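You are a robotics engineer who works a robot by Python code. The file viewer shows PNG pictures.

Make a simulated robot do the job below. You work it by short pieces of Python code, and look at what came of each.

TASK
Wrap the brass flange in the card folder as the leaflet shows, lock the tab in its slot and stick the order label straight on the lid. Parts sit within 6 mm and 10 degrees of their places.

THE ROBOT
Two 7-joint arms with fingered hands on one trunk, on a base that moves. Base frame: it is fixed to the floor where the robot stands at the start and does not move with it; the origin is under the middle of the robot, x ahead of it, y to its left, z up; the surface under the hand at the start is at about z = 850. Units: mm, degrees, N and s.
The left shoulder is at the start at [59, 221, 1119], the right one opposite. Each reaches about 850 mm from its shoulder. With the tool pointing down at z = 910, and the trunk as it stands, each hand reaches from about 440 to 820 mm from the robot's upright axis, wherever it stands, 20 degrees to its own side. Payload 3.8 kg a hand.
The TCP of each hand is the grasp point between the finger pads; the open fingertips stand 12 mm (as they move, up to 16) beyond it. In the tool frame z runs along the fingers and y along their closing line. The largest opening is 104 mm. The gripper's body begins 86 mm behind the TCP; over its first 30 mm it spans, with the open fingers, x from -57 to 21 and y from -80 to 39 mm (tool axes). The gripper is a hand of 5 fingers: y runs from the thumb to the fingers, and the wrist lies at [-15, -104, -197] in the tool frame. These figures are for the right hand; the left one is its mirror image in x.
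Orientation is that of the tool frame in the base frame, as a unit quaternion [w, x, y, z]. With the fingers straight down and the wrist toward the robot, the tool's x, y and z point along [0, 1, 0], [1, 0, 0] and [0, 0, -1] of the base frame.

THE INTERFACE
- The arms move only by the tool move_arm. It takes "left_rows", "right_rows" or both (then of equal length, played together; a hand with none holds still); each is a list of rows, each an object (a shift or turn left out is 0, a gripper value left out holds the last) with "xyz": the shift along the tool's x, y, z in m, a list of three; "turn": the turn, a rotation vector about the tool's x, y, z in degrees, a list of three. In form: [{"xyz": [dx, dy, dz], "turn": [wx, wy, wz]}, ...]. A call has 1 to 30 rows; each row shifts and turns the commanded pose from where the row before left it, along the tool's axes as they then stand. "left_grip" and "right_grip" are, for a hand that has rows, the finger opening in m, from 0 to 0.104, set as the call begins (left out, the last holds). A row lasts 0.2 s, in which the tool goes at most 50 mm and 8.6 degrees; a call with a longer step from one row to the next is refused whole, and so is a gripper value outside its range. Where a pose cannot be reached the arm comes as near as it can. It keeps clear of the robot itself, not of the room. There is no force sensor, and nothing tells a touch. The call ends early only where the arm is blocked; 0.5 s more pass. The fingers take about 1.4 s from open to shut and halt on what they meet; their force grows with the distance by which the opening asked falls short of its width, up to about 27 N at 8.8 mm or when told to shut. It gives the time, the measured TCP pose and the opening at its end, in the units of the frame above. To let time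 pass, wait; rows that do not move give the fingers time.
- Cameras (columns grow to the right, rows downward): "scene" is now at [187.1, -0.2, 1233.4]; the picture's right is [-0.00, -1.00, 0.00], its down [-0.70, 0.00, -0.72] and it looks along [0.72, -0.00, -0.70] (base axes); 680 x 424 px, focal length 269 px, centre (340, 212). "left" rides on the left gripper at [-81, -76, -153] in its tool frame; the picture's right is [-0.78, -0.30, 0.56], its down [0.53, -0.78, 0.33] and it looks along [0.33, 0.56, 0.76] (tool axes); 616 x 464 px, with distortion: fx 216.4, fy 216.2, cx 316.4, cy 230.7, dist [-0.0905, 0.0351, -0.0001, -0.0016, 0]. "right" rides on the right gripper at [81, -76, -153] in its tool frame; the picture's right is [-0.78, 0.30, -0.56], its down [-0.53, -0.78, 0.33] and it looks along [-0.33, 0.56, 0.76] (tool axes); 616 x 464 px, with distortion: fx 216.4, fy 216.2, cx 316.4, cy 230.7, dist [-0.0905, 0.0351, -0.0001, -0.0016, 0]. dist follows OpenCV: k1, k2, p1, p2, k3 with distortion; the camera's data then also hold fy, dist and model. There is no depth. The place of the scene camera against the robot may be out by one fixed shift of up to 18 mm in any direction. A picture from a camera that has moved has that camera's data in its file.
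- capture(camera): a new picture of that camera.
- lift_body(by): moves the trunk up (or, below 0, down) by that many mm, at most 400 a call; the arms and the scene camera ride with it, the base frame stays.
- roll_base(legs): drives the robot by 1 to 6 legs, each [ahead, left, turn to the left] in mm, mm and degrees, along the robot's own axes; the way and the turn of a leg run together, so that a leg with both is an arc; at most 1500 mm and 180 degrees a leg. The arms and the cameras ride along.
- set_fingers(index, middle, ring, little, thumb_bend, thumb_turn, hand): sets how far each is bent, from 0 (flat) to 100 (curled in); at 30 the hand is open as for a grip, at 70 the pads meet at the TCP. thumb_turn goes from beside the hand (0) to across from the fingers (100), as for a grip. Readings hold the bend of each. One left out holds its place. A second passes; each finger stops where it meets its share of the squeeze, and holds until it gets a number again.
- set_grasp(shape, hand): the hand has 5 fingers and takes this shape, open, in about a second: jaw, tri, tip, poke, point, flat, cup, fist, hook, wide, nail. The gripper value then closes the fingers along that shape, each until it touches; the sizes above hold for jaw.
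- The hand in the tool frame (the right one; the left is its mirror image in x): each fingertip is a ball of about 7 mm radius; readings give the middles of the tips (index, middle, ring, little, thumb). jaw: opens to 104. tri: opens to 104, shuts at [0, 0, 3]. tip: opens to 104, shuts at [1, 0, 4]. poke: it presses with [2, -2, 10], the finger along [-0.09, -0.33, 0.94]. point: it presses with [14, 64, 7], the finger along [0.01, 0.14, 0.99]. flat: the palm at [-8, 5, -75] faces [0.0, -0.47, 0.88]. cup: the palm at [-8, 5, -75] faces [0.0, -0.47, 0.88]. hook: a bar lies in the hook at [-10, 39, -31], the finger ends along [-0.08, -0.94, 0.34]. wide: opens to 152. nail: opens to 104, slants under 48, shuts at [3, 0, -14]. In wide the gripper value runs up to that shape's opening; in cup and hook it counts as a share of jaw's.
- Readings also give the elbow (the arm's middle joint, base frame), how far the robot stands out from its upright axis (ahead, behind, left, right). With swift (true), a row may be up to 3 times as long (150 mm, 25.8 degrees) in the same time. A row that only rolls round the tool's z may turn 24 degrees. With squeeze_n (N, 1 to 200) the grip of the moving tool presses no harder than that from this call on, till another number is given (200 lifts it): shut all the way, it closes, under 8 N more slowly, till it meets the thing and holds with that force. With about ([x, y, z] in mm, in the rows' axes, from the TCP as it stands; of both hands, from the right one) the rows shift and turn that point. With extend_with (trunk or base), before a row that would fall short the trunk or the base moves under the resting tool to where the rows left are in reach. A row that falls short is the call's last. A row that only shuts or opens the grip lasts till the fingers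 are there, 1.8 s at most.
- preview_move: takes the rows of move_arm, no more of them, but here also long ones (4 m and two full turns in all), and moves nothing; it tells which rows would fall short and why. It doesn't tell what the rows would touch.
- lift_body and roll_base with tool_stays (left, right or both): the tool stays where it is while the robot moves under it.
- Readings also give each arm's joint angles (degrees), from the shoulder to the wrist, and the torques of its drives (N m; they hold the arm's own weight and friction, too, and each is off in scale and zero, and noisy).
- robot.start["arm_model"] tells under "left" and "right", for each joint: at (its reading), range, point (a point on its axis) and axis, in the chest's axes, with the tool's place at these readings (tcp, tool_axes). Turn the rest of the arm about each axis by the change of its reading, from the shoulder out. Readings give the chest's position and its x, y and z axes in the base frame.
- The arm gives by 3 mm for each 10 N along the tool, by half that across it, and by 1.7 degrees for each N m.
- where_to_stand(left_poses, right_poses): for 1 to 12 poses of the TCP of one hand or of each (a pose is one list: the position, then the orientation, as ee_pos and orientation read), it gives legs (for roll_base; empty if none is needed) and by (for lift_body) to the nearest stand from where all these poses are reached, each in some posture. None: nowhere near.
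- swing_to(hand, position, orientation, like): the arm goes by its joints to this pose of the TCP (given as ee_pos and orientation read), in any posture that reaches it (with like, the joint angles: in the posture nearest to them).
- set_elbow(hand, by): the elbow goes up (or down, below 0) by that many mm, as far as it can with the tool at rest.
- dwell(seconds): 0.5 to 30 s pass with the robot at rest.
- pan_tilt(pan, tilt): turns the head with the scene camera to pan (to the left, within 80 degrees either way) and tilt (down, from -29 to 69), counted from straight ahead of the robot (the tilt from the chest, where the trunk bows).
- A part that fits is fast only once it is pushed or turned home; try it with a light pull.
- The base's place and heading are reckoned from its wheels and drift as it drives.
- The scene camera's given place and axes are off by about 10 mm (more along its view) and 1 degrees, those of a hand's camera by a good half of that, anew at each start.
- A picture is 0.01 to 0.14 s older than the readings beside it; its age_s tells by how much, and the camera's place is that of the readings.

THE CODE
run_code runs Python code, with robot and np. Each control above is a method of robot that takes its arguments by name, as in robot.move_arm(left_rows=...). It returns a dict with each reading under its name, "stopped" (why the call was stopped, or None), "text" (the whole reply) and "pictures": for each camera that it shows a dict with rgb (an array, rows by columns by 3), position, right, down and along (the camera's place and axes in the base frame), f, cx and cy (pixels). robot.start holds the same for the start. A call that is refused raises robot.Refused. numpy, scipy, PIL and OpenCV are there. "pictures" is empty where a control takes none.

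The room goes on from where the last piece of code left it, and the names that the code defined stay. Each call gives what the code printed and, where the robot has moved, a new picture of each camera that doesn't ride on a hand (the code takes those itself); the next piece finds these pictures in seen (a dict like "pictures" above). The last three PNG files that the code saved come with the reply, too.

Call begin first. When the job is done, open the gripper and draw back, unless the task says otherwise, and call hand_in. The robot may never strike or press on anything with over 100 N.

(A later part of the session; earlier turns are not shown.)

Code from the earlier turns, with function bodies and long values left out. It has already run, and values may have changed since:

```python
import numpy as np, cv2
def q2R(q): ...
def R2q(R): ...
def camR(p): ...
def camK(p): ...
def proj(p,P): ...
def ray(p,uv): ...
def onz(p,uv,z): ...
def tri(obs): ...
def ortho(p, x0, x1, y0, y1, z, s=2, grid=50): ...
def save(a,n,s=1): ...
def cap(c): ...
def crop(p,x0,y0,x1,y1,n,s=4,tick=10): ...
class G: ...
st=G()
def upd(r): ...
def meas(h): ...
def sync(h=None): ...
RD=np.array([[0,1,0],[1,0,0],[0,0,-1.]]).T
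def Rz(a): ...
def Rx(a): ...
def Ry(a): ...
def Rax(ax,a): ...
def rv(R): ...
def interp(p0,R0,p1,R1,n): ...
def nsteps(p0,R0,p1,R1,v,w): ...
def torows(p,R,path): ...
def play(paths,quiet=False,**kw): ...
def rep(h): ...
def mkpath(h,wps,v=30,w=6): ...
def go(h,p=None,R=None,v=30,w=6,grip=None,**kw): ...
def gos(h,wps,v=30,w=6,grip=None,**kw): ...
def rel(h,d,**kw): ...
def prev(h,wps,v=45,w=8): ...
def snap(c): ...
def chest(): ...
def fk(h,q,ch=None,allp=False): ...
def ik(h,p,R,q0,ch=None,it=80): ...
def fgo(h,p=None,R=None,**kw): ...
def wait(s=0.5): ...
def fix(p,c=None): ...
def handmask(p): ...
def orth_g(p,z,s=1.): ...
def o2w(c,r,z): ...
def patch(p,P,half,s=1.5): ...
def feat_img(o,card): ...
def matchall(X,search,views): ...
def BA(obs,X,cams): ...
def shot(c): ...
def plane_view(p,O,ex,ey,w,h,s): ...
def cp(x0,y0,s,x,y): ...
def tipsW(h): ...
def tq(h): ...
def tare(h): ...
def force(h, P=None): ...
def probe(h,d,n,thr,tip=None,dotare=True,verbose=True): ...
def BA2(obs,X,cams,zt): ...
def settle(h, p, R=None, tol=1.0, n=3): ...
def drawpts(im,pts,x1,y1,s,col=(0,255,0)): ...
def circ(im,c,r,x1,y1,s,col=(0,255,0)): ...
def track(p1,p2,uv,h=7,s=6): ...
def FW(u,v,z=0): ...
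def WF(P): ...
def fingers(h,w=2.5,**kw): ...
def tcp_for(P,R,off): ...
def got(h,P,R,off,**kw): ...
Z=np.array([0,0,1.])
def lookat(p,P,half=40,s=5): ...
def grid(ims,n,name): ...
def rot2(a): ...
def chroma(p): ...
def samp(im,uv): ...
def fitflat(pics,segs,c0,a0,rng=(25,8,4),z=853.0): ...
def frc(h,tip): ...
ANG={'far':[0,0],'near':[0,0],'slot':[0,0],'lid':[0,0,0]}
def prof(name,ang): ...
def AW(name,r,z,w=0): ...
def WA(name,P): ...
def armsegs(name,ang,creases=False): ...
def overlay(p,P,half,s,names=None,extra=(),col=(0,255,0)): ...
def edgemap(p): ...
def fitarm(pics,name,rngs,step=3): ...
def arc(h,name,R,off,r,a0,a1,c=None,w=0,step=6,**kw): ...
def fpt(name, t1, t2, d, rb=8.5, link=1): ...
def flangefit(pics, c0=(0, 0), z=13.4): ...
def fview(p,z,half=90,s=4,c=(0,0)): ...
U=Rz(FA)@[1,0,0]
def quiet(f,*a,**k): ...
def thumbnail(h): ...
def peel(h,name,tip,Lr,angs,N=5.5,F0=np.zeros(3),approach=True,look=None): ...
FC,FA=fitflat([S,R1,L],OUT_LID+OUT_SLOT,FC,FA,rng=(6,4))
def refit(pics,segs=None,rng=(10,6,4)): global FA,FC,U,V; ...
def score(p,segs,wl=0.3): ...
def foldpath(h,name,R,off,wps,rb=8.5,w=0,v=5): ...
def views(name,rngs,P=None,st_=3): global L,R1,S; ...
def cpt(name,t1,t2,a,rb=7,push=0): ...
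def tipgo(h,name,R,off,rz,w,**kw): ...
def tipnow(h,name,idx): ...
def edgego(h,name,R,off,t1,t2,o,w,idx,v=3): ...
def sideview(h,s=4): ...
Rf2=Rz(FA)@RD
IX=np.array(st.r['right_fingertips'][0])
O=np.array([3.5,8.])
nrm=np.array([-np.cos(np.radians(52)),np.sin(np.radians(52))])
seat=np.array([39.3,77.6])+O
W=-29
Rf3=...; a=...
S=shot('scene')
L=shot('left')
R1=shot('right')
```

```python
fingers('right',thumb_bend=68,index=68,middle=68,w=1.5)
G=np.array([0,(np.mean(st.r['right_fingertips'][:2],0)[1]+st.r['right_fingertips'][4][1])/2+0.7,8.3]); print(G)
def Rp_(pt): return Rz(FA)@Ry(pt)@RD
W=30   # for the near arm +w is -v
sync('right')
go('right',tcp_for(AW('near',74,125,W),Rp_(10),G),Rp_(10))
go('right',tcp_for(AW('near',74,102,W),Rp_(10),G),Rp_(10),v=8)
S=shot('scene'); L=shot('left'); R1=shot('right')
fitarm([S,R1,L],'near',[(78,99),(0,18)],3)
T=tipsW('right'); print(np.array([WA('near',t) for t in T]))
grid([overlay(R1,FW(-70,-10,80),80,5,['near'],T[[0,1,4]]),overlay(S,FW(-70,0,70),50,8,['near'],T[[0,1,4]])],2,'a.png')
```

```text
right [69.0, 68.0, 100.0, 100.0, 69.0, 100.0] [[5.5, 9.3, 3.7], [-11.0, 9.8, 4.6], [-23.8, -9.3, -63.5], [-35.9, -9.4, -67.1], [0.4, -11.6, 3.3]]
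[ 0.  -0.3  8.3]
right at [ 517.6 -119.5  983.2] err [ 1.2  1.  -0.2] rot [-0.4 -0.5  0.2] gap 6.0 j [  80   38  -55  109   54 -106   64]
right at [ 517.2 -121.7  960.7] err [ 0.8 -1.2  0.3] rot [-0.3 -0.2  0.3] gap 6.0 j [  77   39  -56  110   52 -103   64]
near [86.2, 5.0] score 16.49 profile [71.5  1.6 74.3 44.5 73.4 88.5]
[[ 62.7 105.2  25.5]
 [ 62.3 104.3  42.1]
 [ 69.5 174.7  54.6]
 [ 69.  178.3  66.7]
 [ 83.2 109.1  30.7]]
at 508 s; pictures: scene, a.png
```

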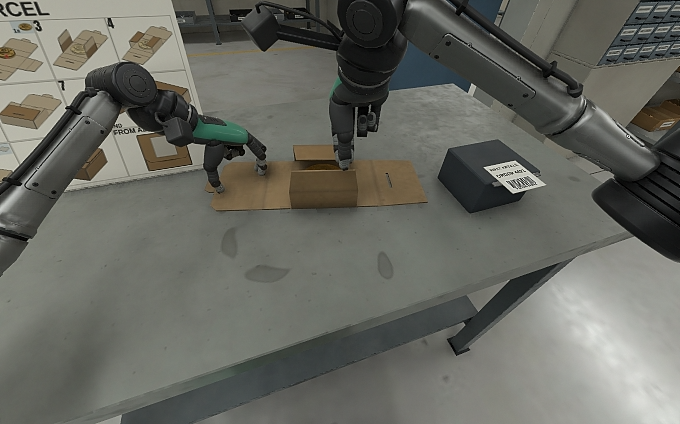

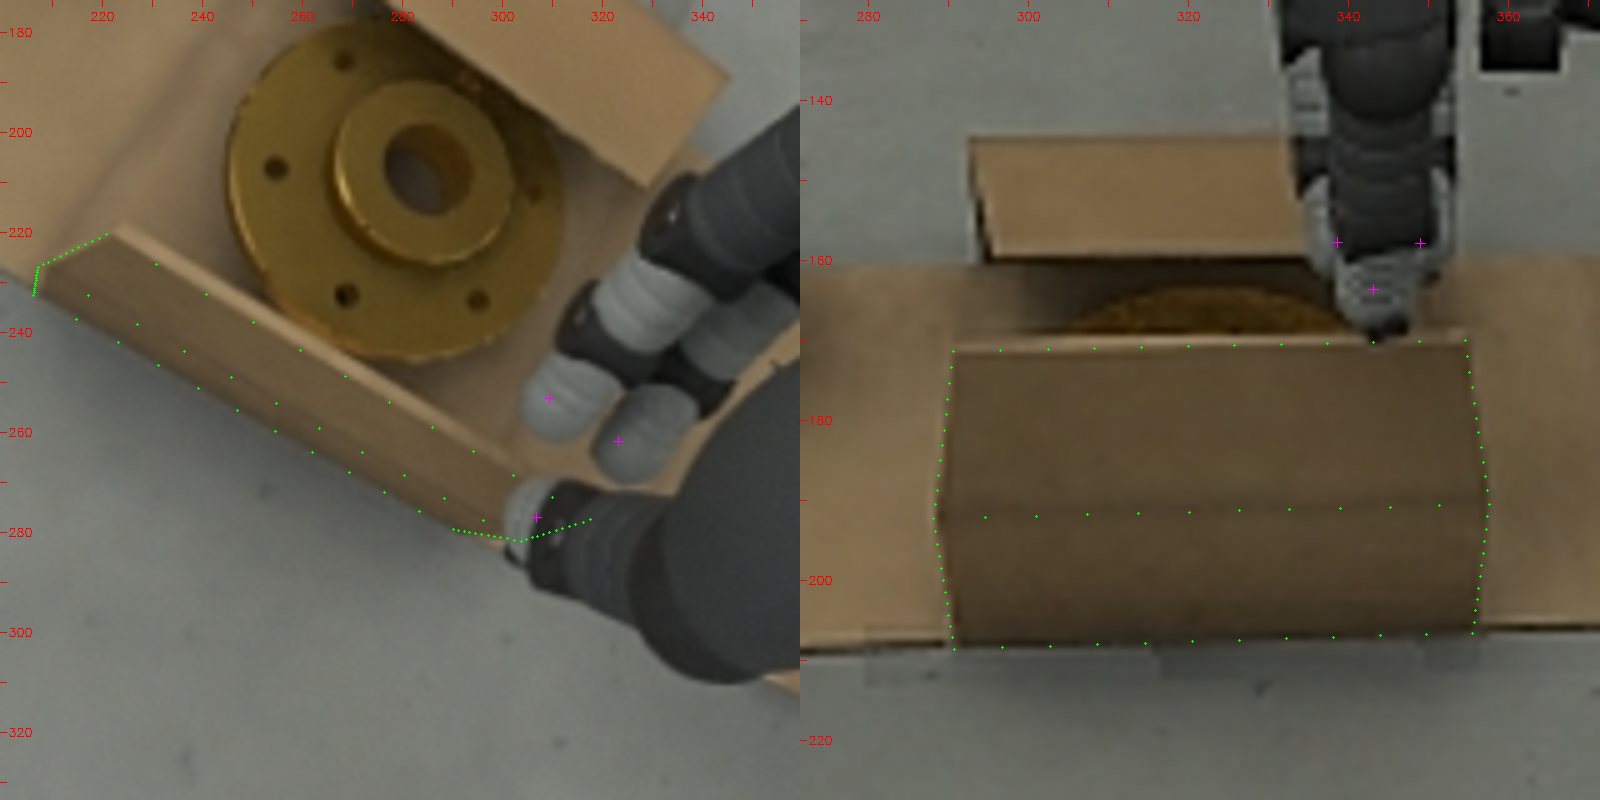

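```python
fingers('right',thumb_bend=72,index=70,middle=70,w=1); print(st.r['right_finger_gap'])
fm=np.mean(st.r['right_fingertips'][:2],0); th=np.array(st.r['right_fingertips'][4])
G=np.array([0,(fm[1]+th[1])/2+0.7,(fm[2]+th[2])/2+4.6]); print(G)
def gnow(h,name,G): p,R=meas(h); return WA(name,p+R@G)
tipgo('right','near',Rp_(10),G,[72.3,94],W,v=4); tare('right')
for i in range(8):
    rel('right',[0,0,-1.4],quiet=True); F=force('right'); print(gnow('right','near',G),F)
    if F[2]>1.8: break
a=views('near',[(78,99),(0,18)],FW(-60,0,60)); dz=gnow('right','near',G)[1]-88.3; print('dz',dz)
```

```text
right [69.0, 70.0, 100.0, 100.0, 72.0, 100.0] [[6.2, 8.4, 3.5], [-10.7, 7.6, 4.0], [-23.8, -9.3, -63.5], [-35.9, -9.4, -67.1], [1.7, -5.2, 2.4]]
0.1
[0.  2.1 7.7]
[70.8 92.9 29.4] [ 0.8  0.2 -0.8]
[71.9 91.  28.9] [ 0.1  0.1 -0.5]
[71.6 90.3 30.6] [ 0.1  0.1 -0.4]
[70.5 89.3 29.2] [ 0.1 -0.1 -0. ]
[71.6 86.9 29.1] [ 0.8  0.4 -0. ]
[71.8 86.4 29.2] [0.1 0.4 1.9]
near [77.6, 0.8] score 14.8 profile [71.5  1.6 80.7 43.6 89.6 86.7]
dz -1.9208402092271513
at 515 s; pictures: scene
```

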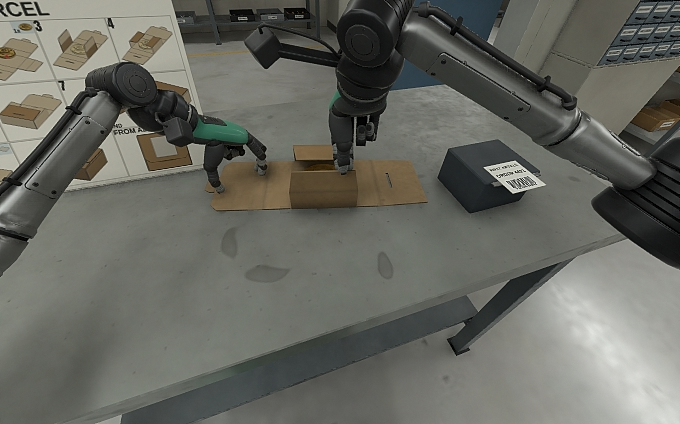

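```python
G=G+[0,0,-1.5]; a=[]
for t1,t2,pt in [(98,14,12),(103,26,17),(102,42,22),(99,60,28)]:
    P=prof('near',[t1,t2])[2]; nr=(P-prof('near',[t1,t2])[0]); nr/=np.linalg.norm(nr)
    tipgo('right','near',Rp_(pt),G,P-nr*2+[1,0],W,v=2.5,w=1.5) if False else go('right',tcp_for(AW('near',*(P-nr*2+[1,0]),W),Rp_(pt),G),Rp_(pt),v=2.5,w=1.5,quiet=True)
    print((t1,t2),gnow('right','near',G),P,force('right'))
    a+=views('near',[(88,124),(max(0,t2-30),t2+12)],FW(-45,0,55))
    if ANG['near'][0]>118: break
grid(a,4,'a.png')
```

```text
(98, 14) [49.7 86.1 30.2] [49. 85.] [ 1.1 -0.1  1.9]
near [100.8, 10.4] score 13.85 profile [71.5  1.6 63.4 43.8 47.5 84.9]
(103, 26) [33.7 81.8 27.5] [34.1 77.7] [3.4 0.  3.5]
near [109.0, 15.8] score 13.22 profile [71.5  1.6 57.5 42.3 32.4 78.4]
(102, 42) [29.1 69.9 31.9] [27.  69.5] [ 0.4 -1.9 -2.2]
near [119.8, 15.8] score 12.4 profile [71.5  1.6 50.1 38.9 18.7 69.7]
at 521 s; pictures: scene, a.png
```

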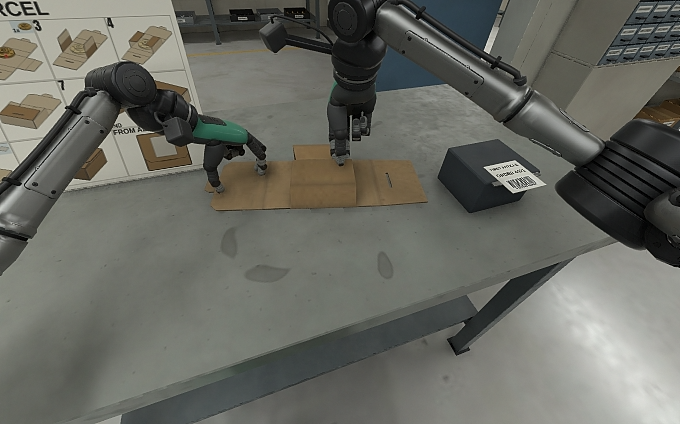

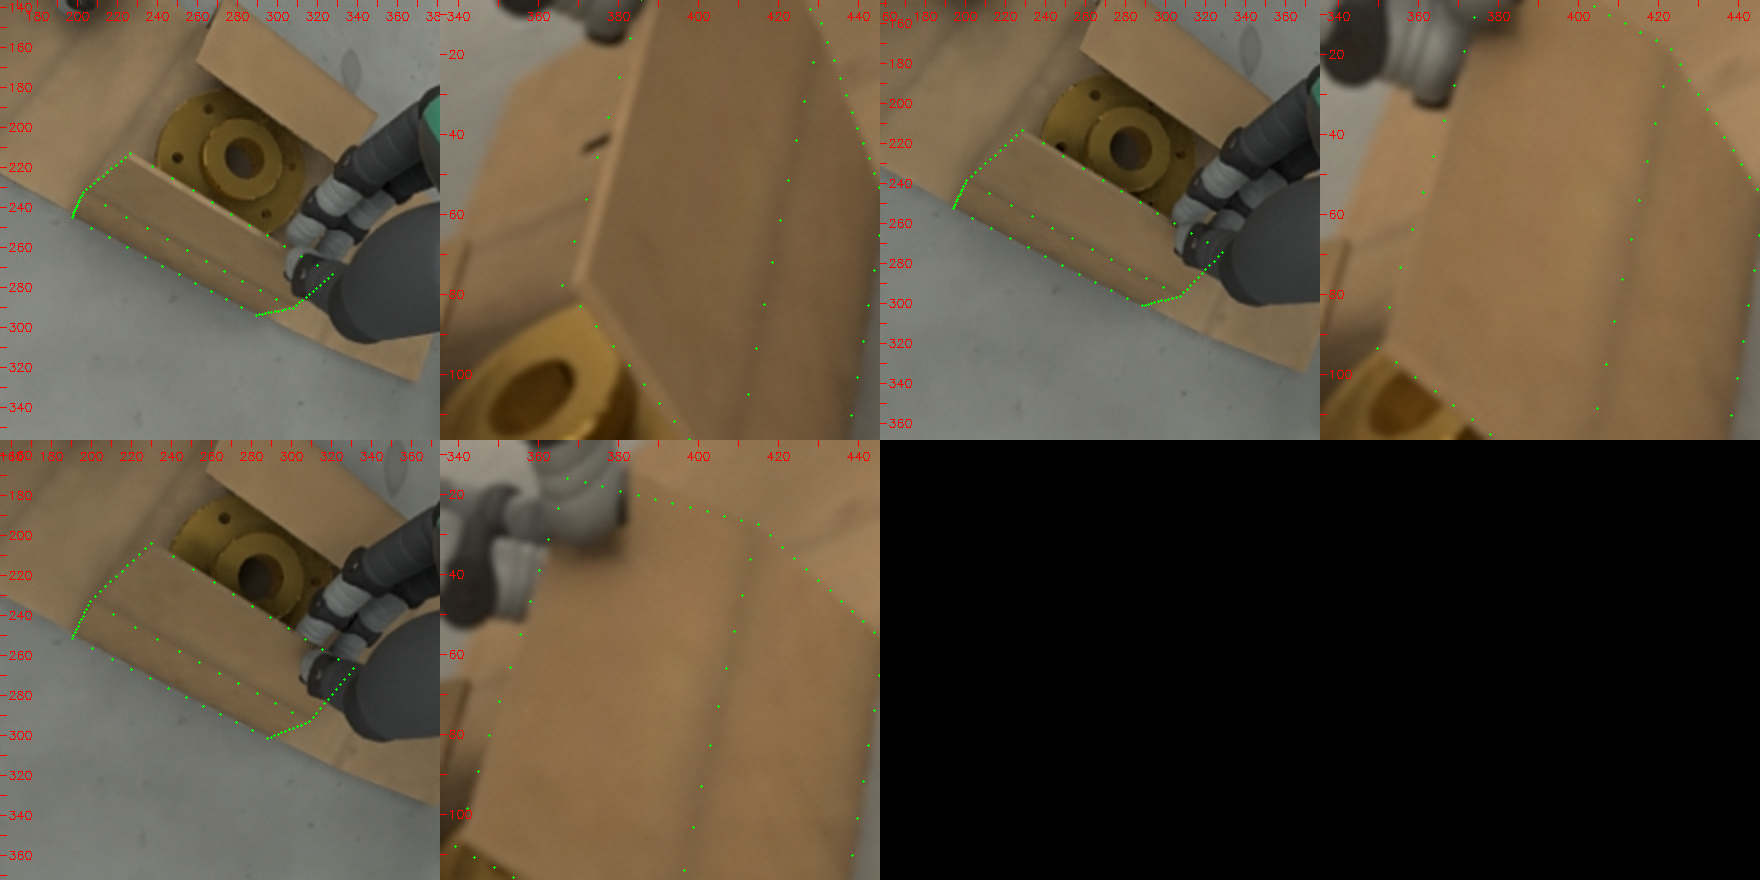

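```python
gos('right',[(tcp_for(AW('near',*p,W),Rp_(pt),G),Rp_(pt)) for p,pt in [((42,84),20),((58,96),15),((66,120),10)]],v=6,quiet=True)
fingers('right',index=50,middle=50,w=0.5)
for tb in (77,82,88):
    fingers('right',thumb_bend=tb,w=0.5)
for pt in (20,35,45,60):
    q,e=ik('right',tcp_for(AW('near',28,45,W),Rp_(pt),G),Rp_(pt),st.r['right_joint angles']); print(pt,q,round(e,1))
S=shot('scene'); L=shot('left'); R1=shot('right')
fitarm([S,R1],'near',[(81,99),(0,21)],3)
T=tipsW('right')
grid([overlay(R1,FW(-70,-10,80),80,5,['near'],T[[0,1,4]]),overlay(L,FW(-50,0,60),80,5,['near'],T[[0,1,4]])],2,'a.png')
```

```text
right [50.0, 50.0, 100.0, 100.0, 73.0, 100.0] [[6.9, 33.0, 4.7], [-10.7, 32.7, 3.8], [-23.8, -9.3, -63.5], [-35.9, -9.4, -67.1], [0.9, -4.0, 1.9]]
right [50.0, 50.0, 100.0, 100.0, 78.0, 100.0] [[6.9, 33.0, 4.7], [-10.7, 32.7, 3.8], [-23.8, -9.3, -63.5], [-35.9, -9.4, -67.1], [3.5, 4.6, -2.1]]
right [50.0, 50.0, 100.0, 100.0, 81.0, 100.0] [[6.9, 33.0, 4.7], [-10.7, 32.7, 3.8], [-23.8, -9.3, -63.5], [-35.9, -9.4, -67.1], [4.7, 14.5, -6.9]]
right [50.0, 50.0, 100.0, 100.0, 87.0, 100.0] [[6.9, 33.0, 4.7], [-10.7, 32.7, 3.8], [-23.8, -9.3, -63.5], [-35.9, -9.4, -67.1], [7.2, 22.9, -14.5]]
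20 [ 76.1  32.9 -58.7  90.5  55.3 -97.7  54.8] 0.0
35 [  80.1   25.6  -58.4   72.3   64.1 -103.9   46.9] 0.1
45 [  83.4   19.4  -59.    56.8   68.2 -107.9   40.6] 0.1
60 [  94.9   -2.4  -65.2    6.4   71.5 -109.8   18.1] 4.2
near [87.8, 5.2] score 13.4 profile [71.5  1.6 73.2 44.6 70.8 88.5]
at 530 s; pictures: scene, a.png
```

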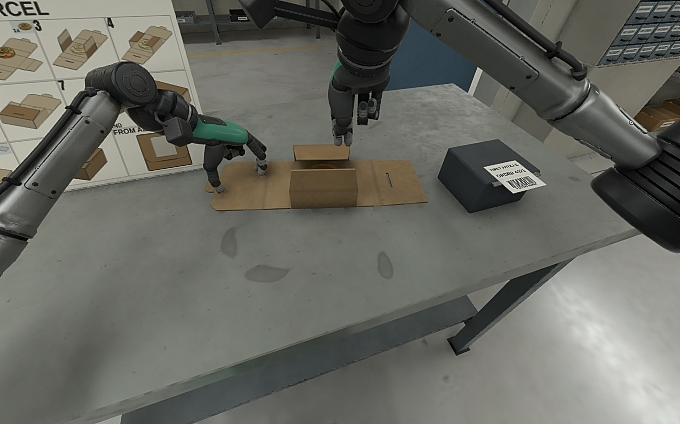

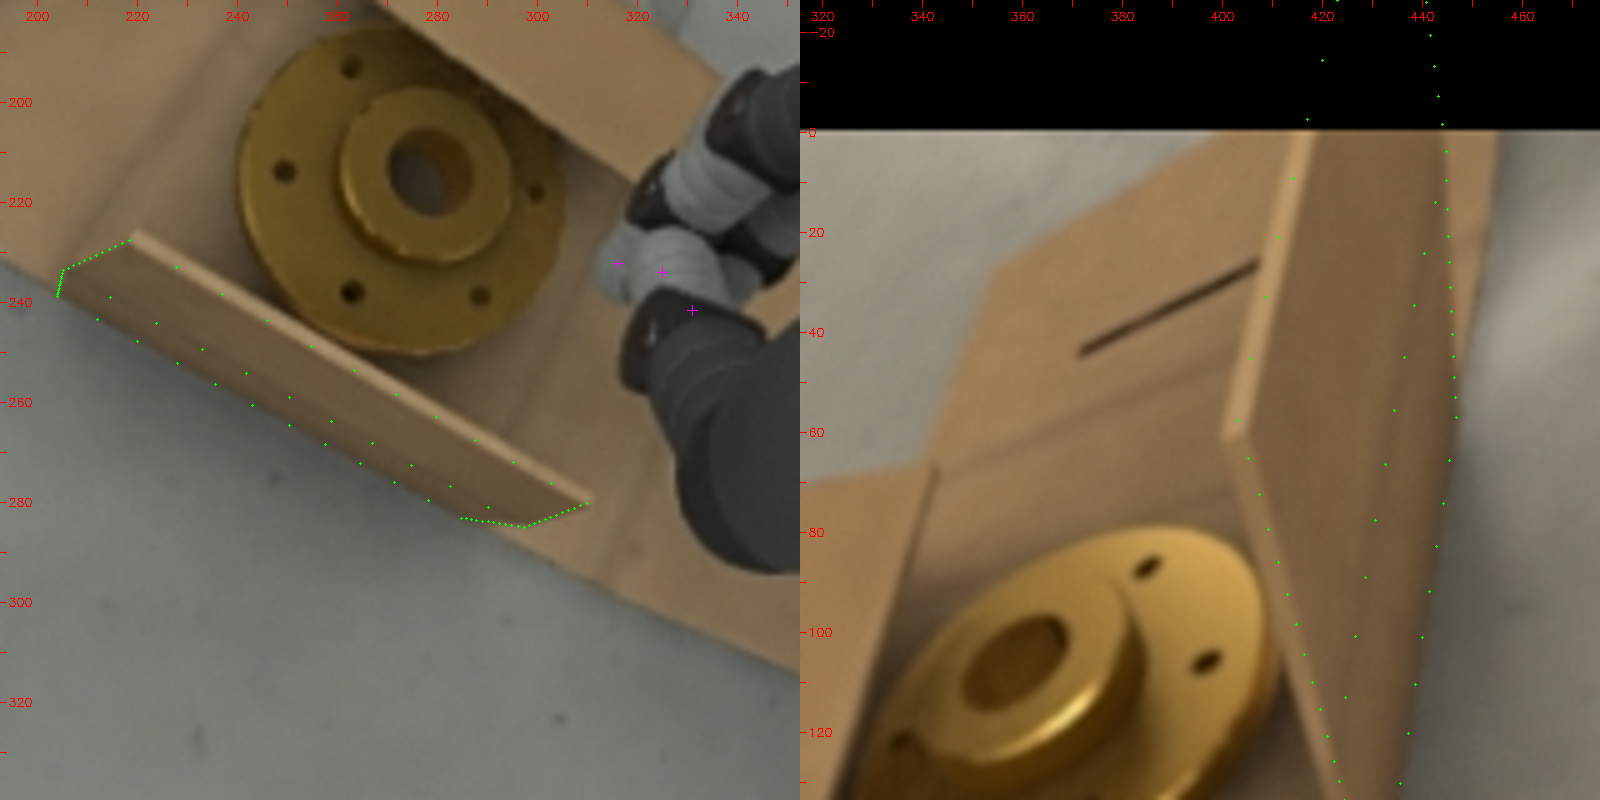

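```python
fingers('right',thumb_bend=81,w=0.5); fingers('right',index=54,middle=54,w=0.7); print(st.r['right_finger_gap'])
fm=np.mean(st.r['right_fingertips'][:2],0); th=np.array(st.r['right_fingertips'][4])
G=np.array([0,fm[1]-9,th[2]+7.5]); print(G)
tipgo('right','near',Rp_(0),G,[69,108],W,v=6)
tipgo('right','near',Rp_(0),G,[68.5,94],W,v=3); tare('right')
for i in range(9):
    rel('right',[0,0,-1.4],quiet=True); F=force('right'); print(gnow('right','near',G),F)
    if F[2]>1.8: break
S=shot('scene'); L=shot('left'); R1=shot('right'); T=tipsW('right')
grid([overlay(R1,FW(-70,-10,80),60,6,['near'],T[[0,1,4]]),overlay(S,FW(-70,-20,80),40,9,['near'],T[[0,1,4]])],2,'a.png')
```

```text
right [50.0, 50.0, 100.0, 100.0, 80.0, 100.0] [[6.9, 33.0, 4.7], [-10.7, 32.7, 3.8], [-23.8, -9.3, -63.5], [-35.9, -9.4, -67.1], [4.0, 12.0, -5.6]]
right [54.0, 54.0, 100.0, 100.0, 80.0, 100.0] [[5.8, 28.3, 4.5], [-11.7, 28.1, 2.7], [-23.8, -9.3, -63.5], [-35.9, -9.4, -67.1], [4.0, 12.0, -5.6]]
3.9
[ 0.  19.2  1.9]
[66.8 92.2 30.4] [-0.3 -0.3  0.4]
[67.1 90.  30.5] [ 0.3 -0.1 -0. ]
[66.6 88.9 30.6] [0.1 0.2 0.3]
[66.7 89.  29.8] [ 0.4 -0.2  0.1]
[67.1 87.8 31.9] [ 0.6 -0.2 -0.3]
[66.9 86.3 31.5] [-0.1 -0.2  1.1]
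[65.4 85.5 30. ] [-0.1 -0.   1.3]
[66.1 82.7 29.7] [ 0.1 -0.4  0.7]
[66.7 82.3 30.7] [ 0.  -0.5  0.6]
at 540 s; pictures: scene, a.png
```

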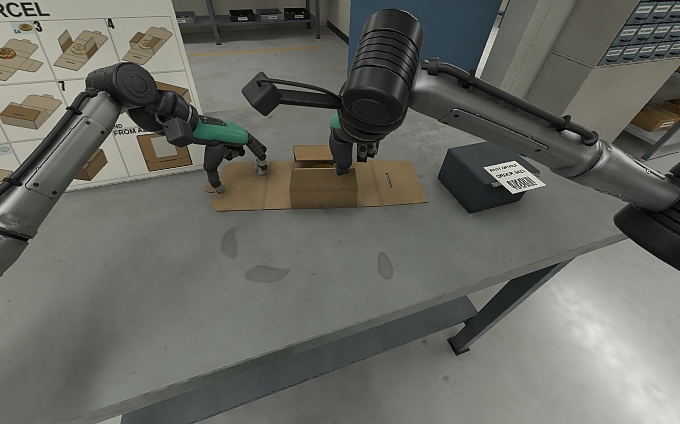

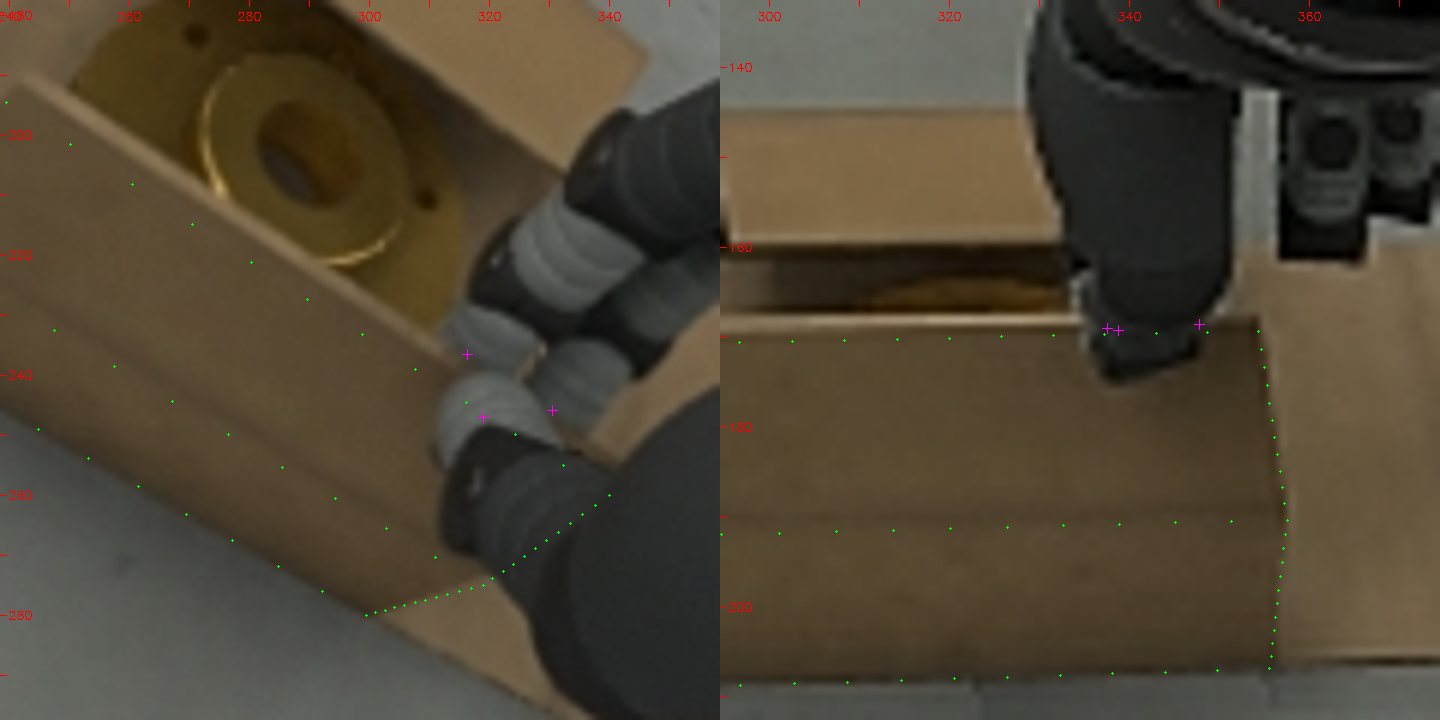

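```python
a=[]
for t1,t2,pt,E in [(97,16,0,(0,22.5,-4.5)),(99,32,4,(0,25,-6)),(98,48,14,(0,25.5,-6)),(96,64,25,(0,25.5,-6))]:
    E=np.array(E); P=prof('near',[t1,t2])[2]
    go('right',tcp_for(AW('near',*P,W),Rp_(pt),E),Rp_(pt),v=2.5,w=2,quiet=True)
    print((t1,t2),gnow('right','near',E),P,force('right'),st.r['right_finger_gap'])
    a+=views('near',[(85,124),(max(0,t2-30),t2+12)],FW(-45,0,55))
    if ANG['near'][0]>116: break
grid(a,4,'a.png')
```

```text
(97, 16) [47.7 85.4 29.5] [49.1 84.8] [ 0.3 -0.1 -1.3] 4.3
near [103.0, 8.6] score 14.65 profile [71.5  1.6 61.8 43.5 45.6 84.4]
(99, 32) [35.7 76.4 29.9] [35.9 77.3] [ 0.5 -0.1 -1.8] 2.8
near [112.0, 11.0] score 13.44 profile [71.5  1.6 55.4 41.5 31.4 78.4]
(98, 48) [28.3 69.5 29.2] [29.  68.8] [ 1.7 -0.6 -2.1] 4.1
near [110.6, 14.8] score 13.94 profile [71.5  1.6 56.4 41.9 30.9 77.7]
(96, 64) [21.8 62.5 30.4] [25.7 59.4] [ 7.2 -3.3 -0.6] 0.5
near [118.0, 30.8] score 13.32 profile [71.5  1.6 51.3 39.6 13.7 62.4]
at 547 s; pictures: scene, a.png
```

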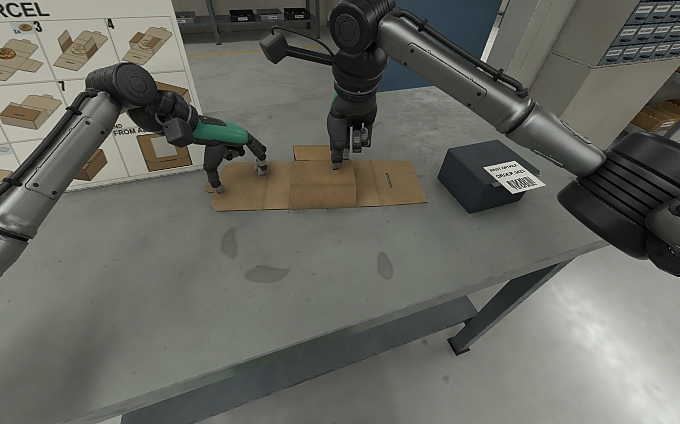

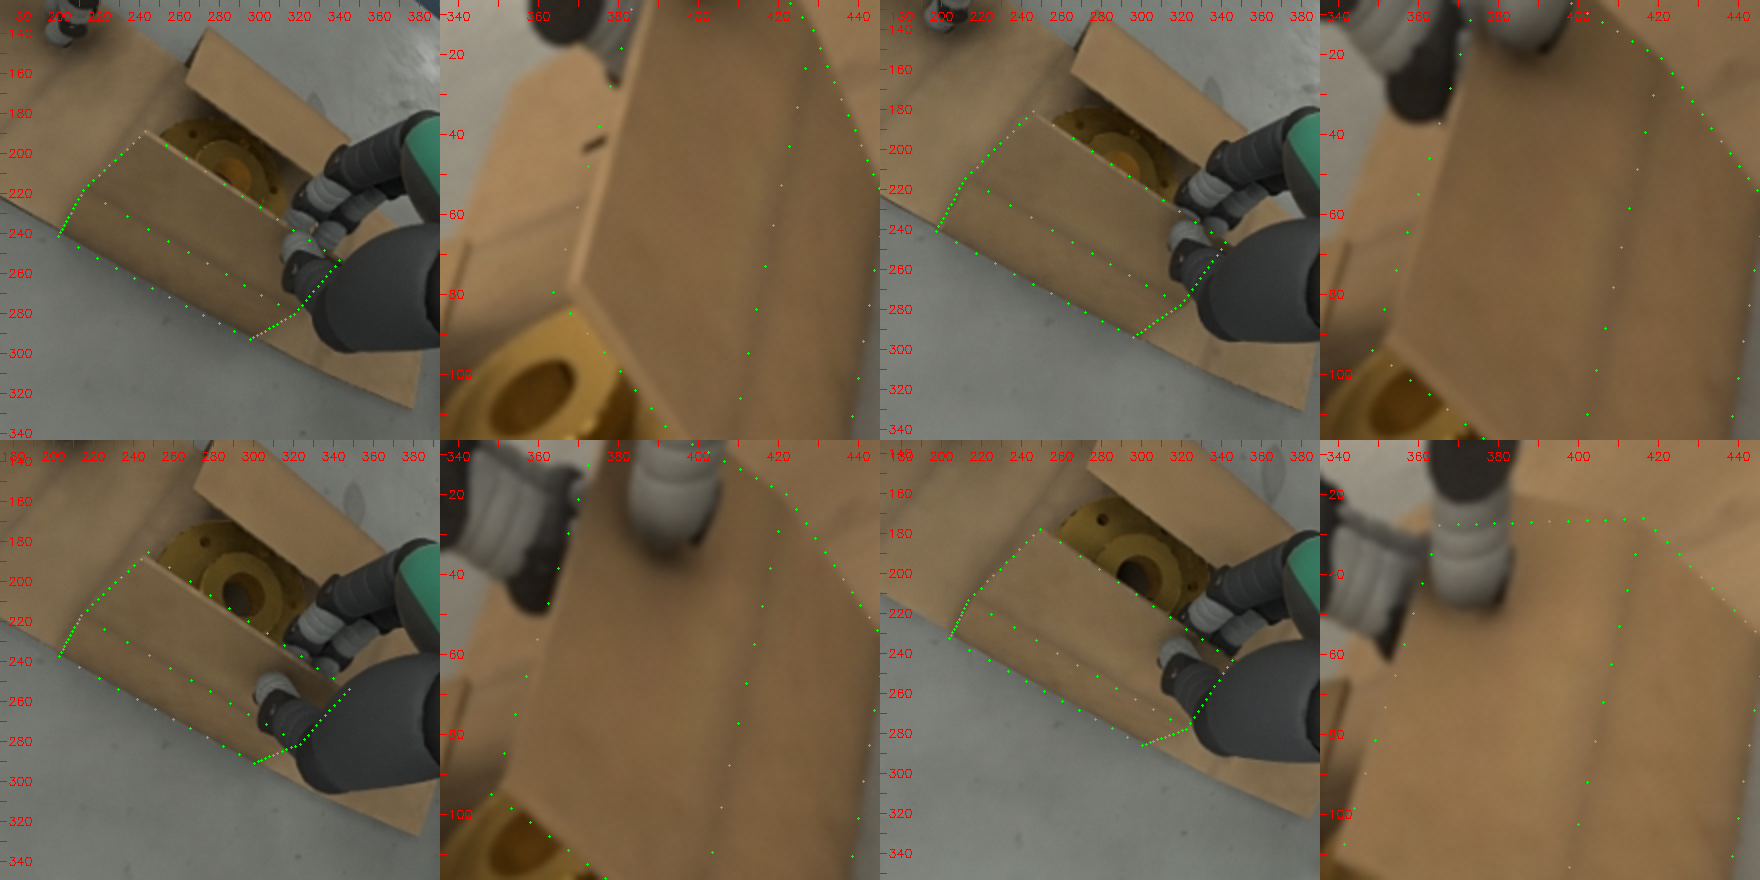

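```python
a=[]; E=np.array([0,32.8,-9.4]); 
pc,Rc=st.cmd['right']; print('cmd edge',WA('near',pc+Rc@E))
for P,pt in [((22,59),30),((26,56),37),((29,52),43)]:
    go('right',tcp_for(AW('near',*P,W),Rp_(pt),E),Rp_(pt),v=2,w=2,quiet=True)
    print(gnow('right','near',E),P,force('right'),st.r['right_finger_gap'],st.r['right_fingertips'][0],st.r['right_fingertips'][4])
    a+=views('near',[(85,124),(24,90)],FW(-45,0,55))
    if abs(force('right')[0])>12: break
grid(a,4,'a.png')
```

```text
cmd edge [17.6 59.4 30. ]
[17.7 62.1 31.3] (22, 59) [ 6.1 -2.8 -0.9] 1.4 [5.6, 29.0, 4.2] [9.0, 17.8, -8.7]
near [113.8, 29.4] score 15.92 profile [71.5  1.6 54.1 40.9 18.9 67.3]
[22.5 58.7 30.4] (26, 56) [ 6.7 -1.8 -1.6] 1.4 [6.0, 27.0, 3.6] [6.8, 18.7, -10.4]
near [107.2, 43.0] score 16.51 profile [71.5  1.6 58.8 42.7 20.6 64.5]
[25.5 54.8 29.7] (29, 52) [ 6.9  0.1 -1.1] 2.9 [5.6, 30.1, 4.5] [7.6, 20.7, -10.5]
near [105.6, 48.8] score 16.84 profile [71.5  1.6 59.9 43.  20.3 62. ]
at 551 s; pictures: scene, a.png
```

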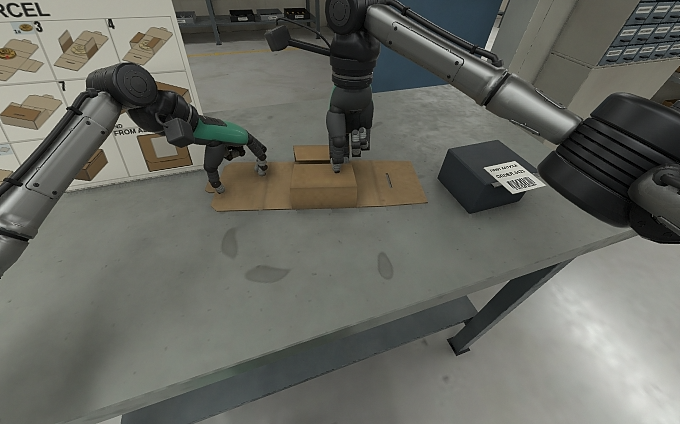

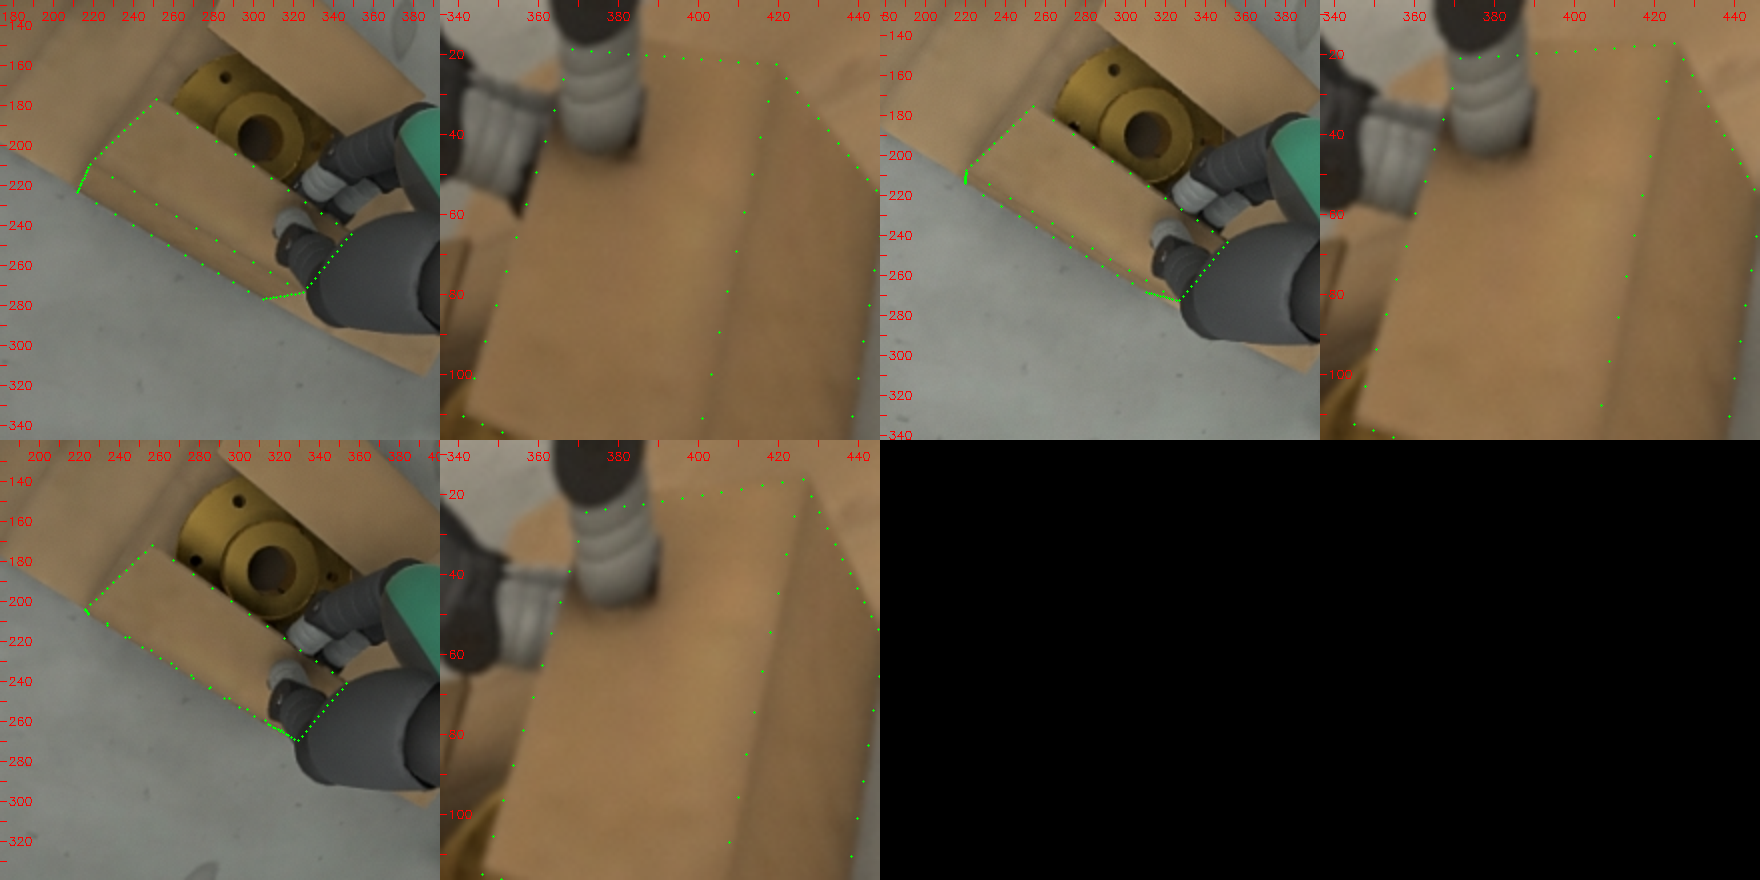

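```python
a=[]; TB=np.array([6.5,18.5,-9.5])
print(gnow('right','near',TB))
for t1,t2,d,pt in [(103,56,33,33),(100,66,36,22),(97,80,38,13)]:
    P=fpt('near',t1,t2,d,8.5)
    go('right',tcp_for(AW('near',*P,W-6),Rp_(pt),TB),Rp_(pt),v=2,w=2,quiet=True)
    print((t1,t2),tipnow('right','near',[4]),P,force('right'),st.r['right_finger_gap'],st.r['right_fingertips'][0],st.r['right_fingertips'][4])
    a+=views('near',[(85,124),(t2-30,t2+15)],FW(-45,0,55))
    if abs(force('right')).max()>14 or ANG['near'][0]>116: break
grid(a,4,'a.png')
```

```text
[36.  64.6 23.2]
(103, 56) [29.4 64.4 22. ] [34.1 63.3] [ 3.6  0.8 -2.4] 3.2 [6.0, 30.8, 3.5] [7.6, 20.7, -10.5]
near [114.2, 35.4] score 15.97 profile [71.5  1.6 53.9 40.8 15.9 63.1]
(100, 66) [26.8 62.7 22.9] [31.2 60.9] [ 3.8 -1.1  0.7] 3.7 [8.7, 30.5, 3.8] [7.5, 20.4, -10.2]
near [118.8, 32.8] score 13.48 profile [71.5  1.6 50.8 39.3 12.1 60.2]
at 554 s; pictures: scene, a.png
```

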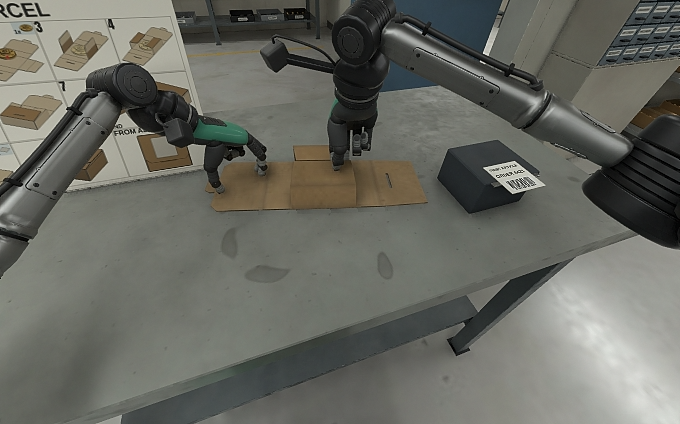

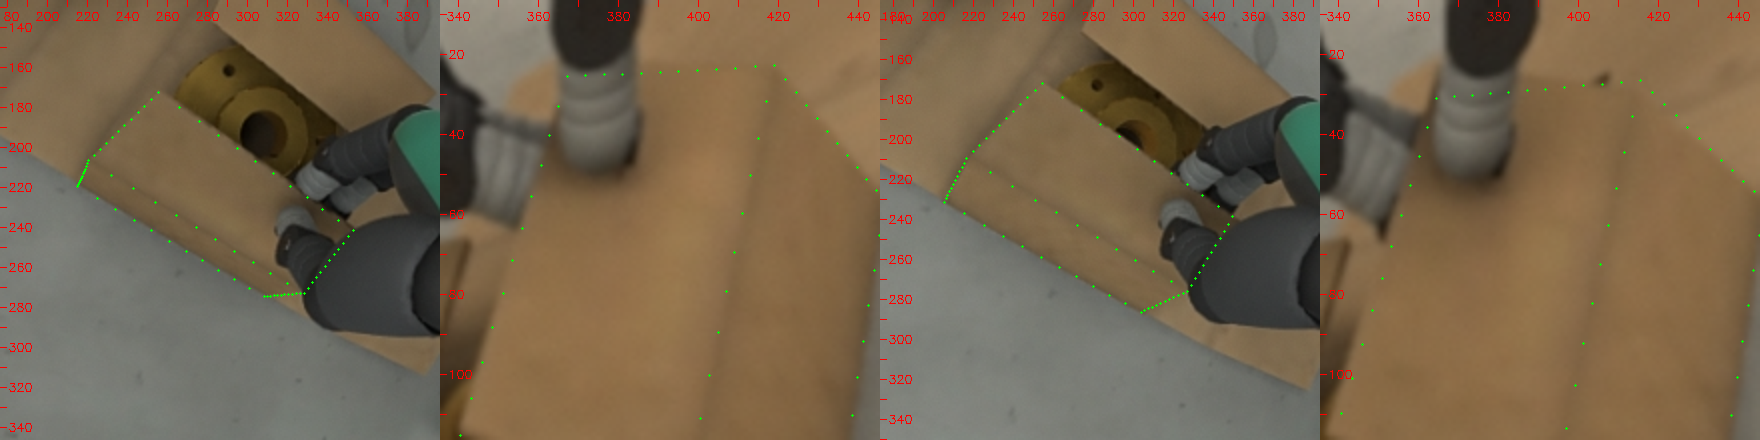

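```python
gos('right',[(tcp_for(AW('near',*p,W-6),Rp_(pt),TB),Rp_(pt)) for p,pt in [((34,70),18)]],v=3,quiet=True)
fingers('right',index=40,middle=40,w=0.5)
gos('right',[(tcp_for(AW('near',*p,W-6),Rp_(pt),TB),Rp_(pt)) for p,pt in [((46,80),12),((62,90),8),((68,104),5),((66,135),10)]],v=5,quiet=True)
upd(robot.set_grasp(shape='tip',hand='right')); wait(1.5); go('right',grip=0,quiet=True); wait(1.5)
print(st.r['right_bend'],st.r['right_fingertips'],st.r['right_finger_gap'])
ix=np.array(st.r['right_fingertips'][0]); th=np.array(st.r['right_fingertips'][4])
G=np.array([0,(ix[1]+th[1])/2+1.2,(ix[2]+th[2])/2+5.5]); print(G)
sync('right'); go('right',tcp_for(AW('near',38,108,W),Rp_(38),G),Rp_(38),v=10,w=4)
S=shot('scene'); L=shot('left'); R1=shot('right'); refit([S,R1,L],rng=(8,4))
fitarm([S,R1,L],'near',[(81,99),(9,45)],3); fitarm([S,R1,L],'far',[(84,102),(81,99)],3)
T=tipsW('right')
grid([overlay(R1,FW(-50,-10,70),80,5,None,T[[0,4]]),overlay(L,FW(-30,0,50),100,4,None,T[[0,4]])],2,'a.png')
```

```text
right [40.0, 40.0, 100.0, 100.0, 84.0, 100.0] [[6.5, 45.8, 4.0], [-12.2, 45.6, 2.9], [-23.8, -9.3, -63.5], [-35.9, -9.4, -67.1], [5.8, 17.7, -9.3]]
[71.0, 100.0, 100.0, 100.0, 72.0, 100.0] [[1.2, 0.8, 3.1], [-8.9, -2.7, -58.3], [-25.4, -6.2, -63.5], [-36.9, -6.4, -70.2], [-5.2, -3.7, 2.0]] 0.0
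[ 0.  -0.3  8.1]
right at [ 555.1 -126.9  965.2] err [-0.2 -0.4  0.7] rot [-0.   0.5  0.4] gap 0.0 j [  92   26  -67   69   78 -107   48]
folder [ 592.  -101.8] -9.29 n 102 med 0.68
near [92.6, 24.8] score 14.75 profile [71.5  1.6 69.5 44.6 49.3 83.6]
far [93.4, 92.6] score 18.56 profile [71.5  1.6 68.9 44.5 25.2 39.9]
at 571 s; pictures: scene, a.png
```

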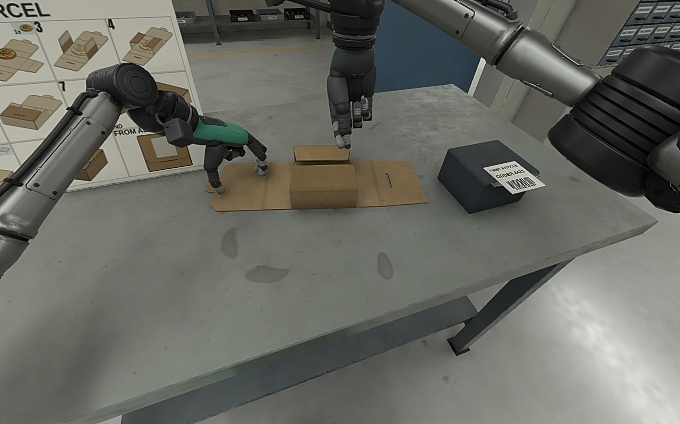

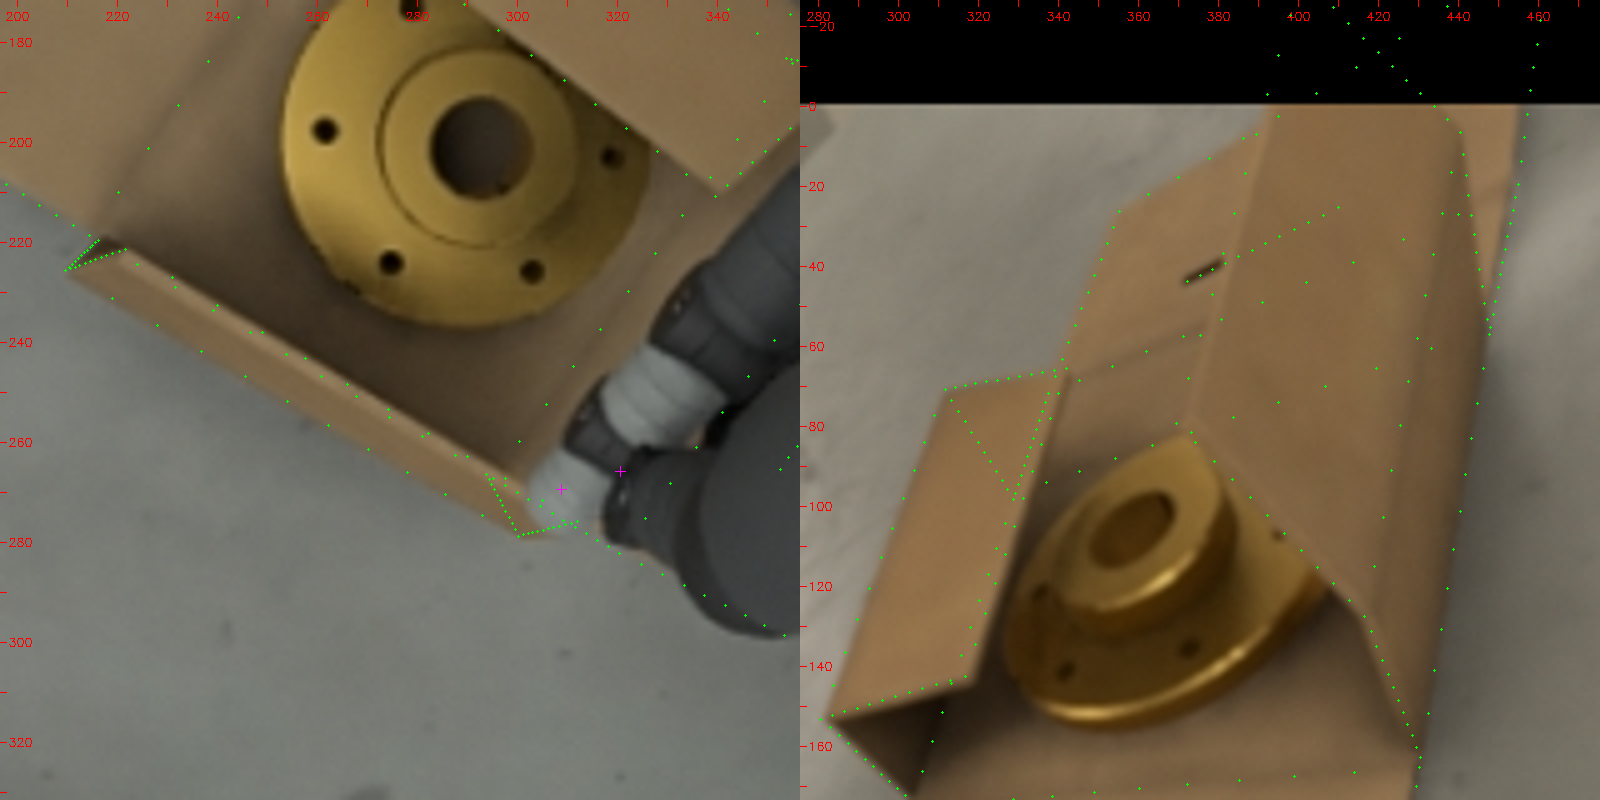

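```python
go('right',grip=30,quiet=True); wait()
go('right',tcp_for(AW('near',45,130,W),Rp_(5),G),Rp_(5),v=10,w=4,quiet=True)
fingers('right',index=52,middle=52,ring=100,little=100,thumb_bend=60,thumb_turn=100,w=2)
fingers('right',thumb_bend=80,w=0.7); fingers('right',index=58,middle=58,w=0.7); print(st.r['right_finger_gap'])
ix=np.array(st.r['right_fingertips'][0]); th=np.array(st.r['right_fingertips'][4])
dd=(ix-th)[1:]; print(np.linalg.norm(dd),np.degrees(np.arctan2(dd[1],dd[0])))
```

```text
right [52.0, 52.0, 100.0, 100.0, 60.0, 100.0] [[6.1, 30.6, 3.7], [-10.3, 30.9, 4.2], [-25.0, -10.5, -61.7], [-36.2, -10.1, -66.3], [0.3, -20.8, 3.6]]
right [52.0, 52.0, 100.0, 100.0, 80.0, 100.0] [[6.1, 30.6, 3.7], [-10.3, 30.9, 4.2], [-25.0, -10.5, -61.7], [-36.2, -10.1, -66.3], [4.0, 10.4, -4.8]]
right [57.0, 57.0, 100.0, 100.0, 79.0, 100.0] [[6.2, 23.7, 4.3], [-11.0, 24.4, 3.6], [-25.0, -10.5, -61.7], [-36.2, -10.1, -66.3], [4.1, 11.2, -6.3]]
1.2
16.38932579455299 40.29794457668378
at 583 s; pictures: scene
```

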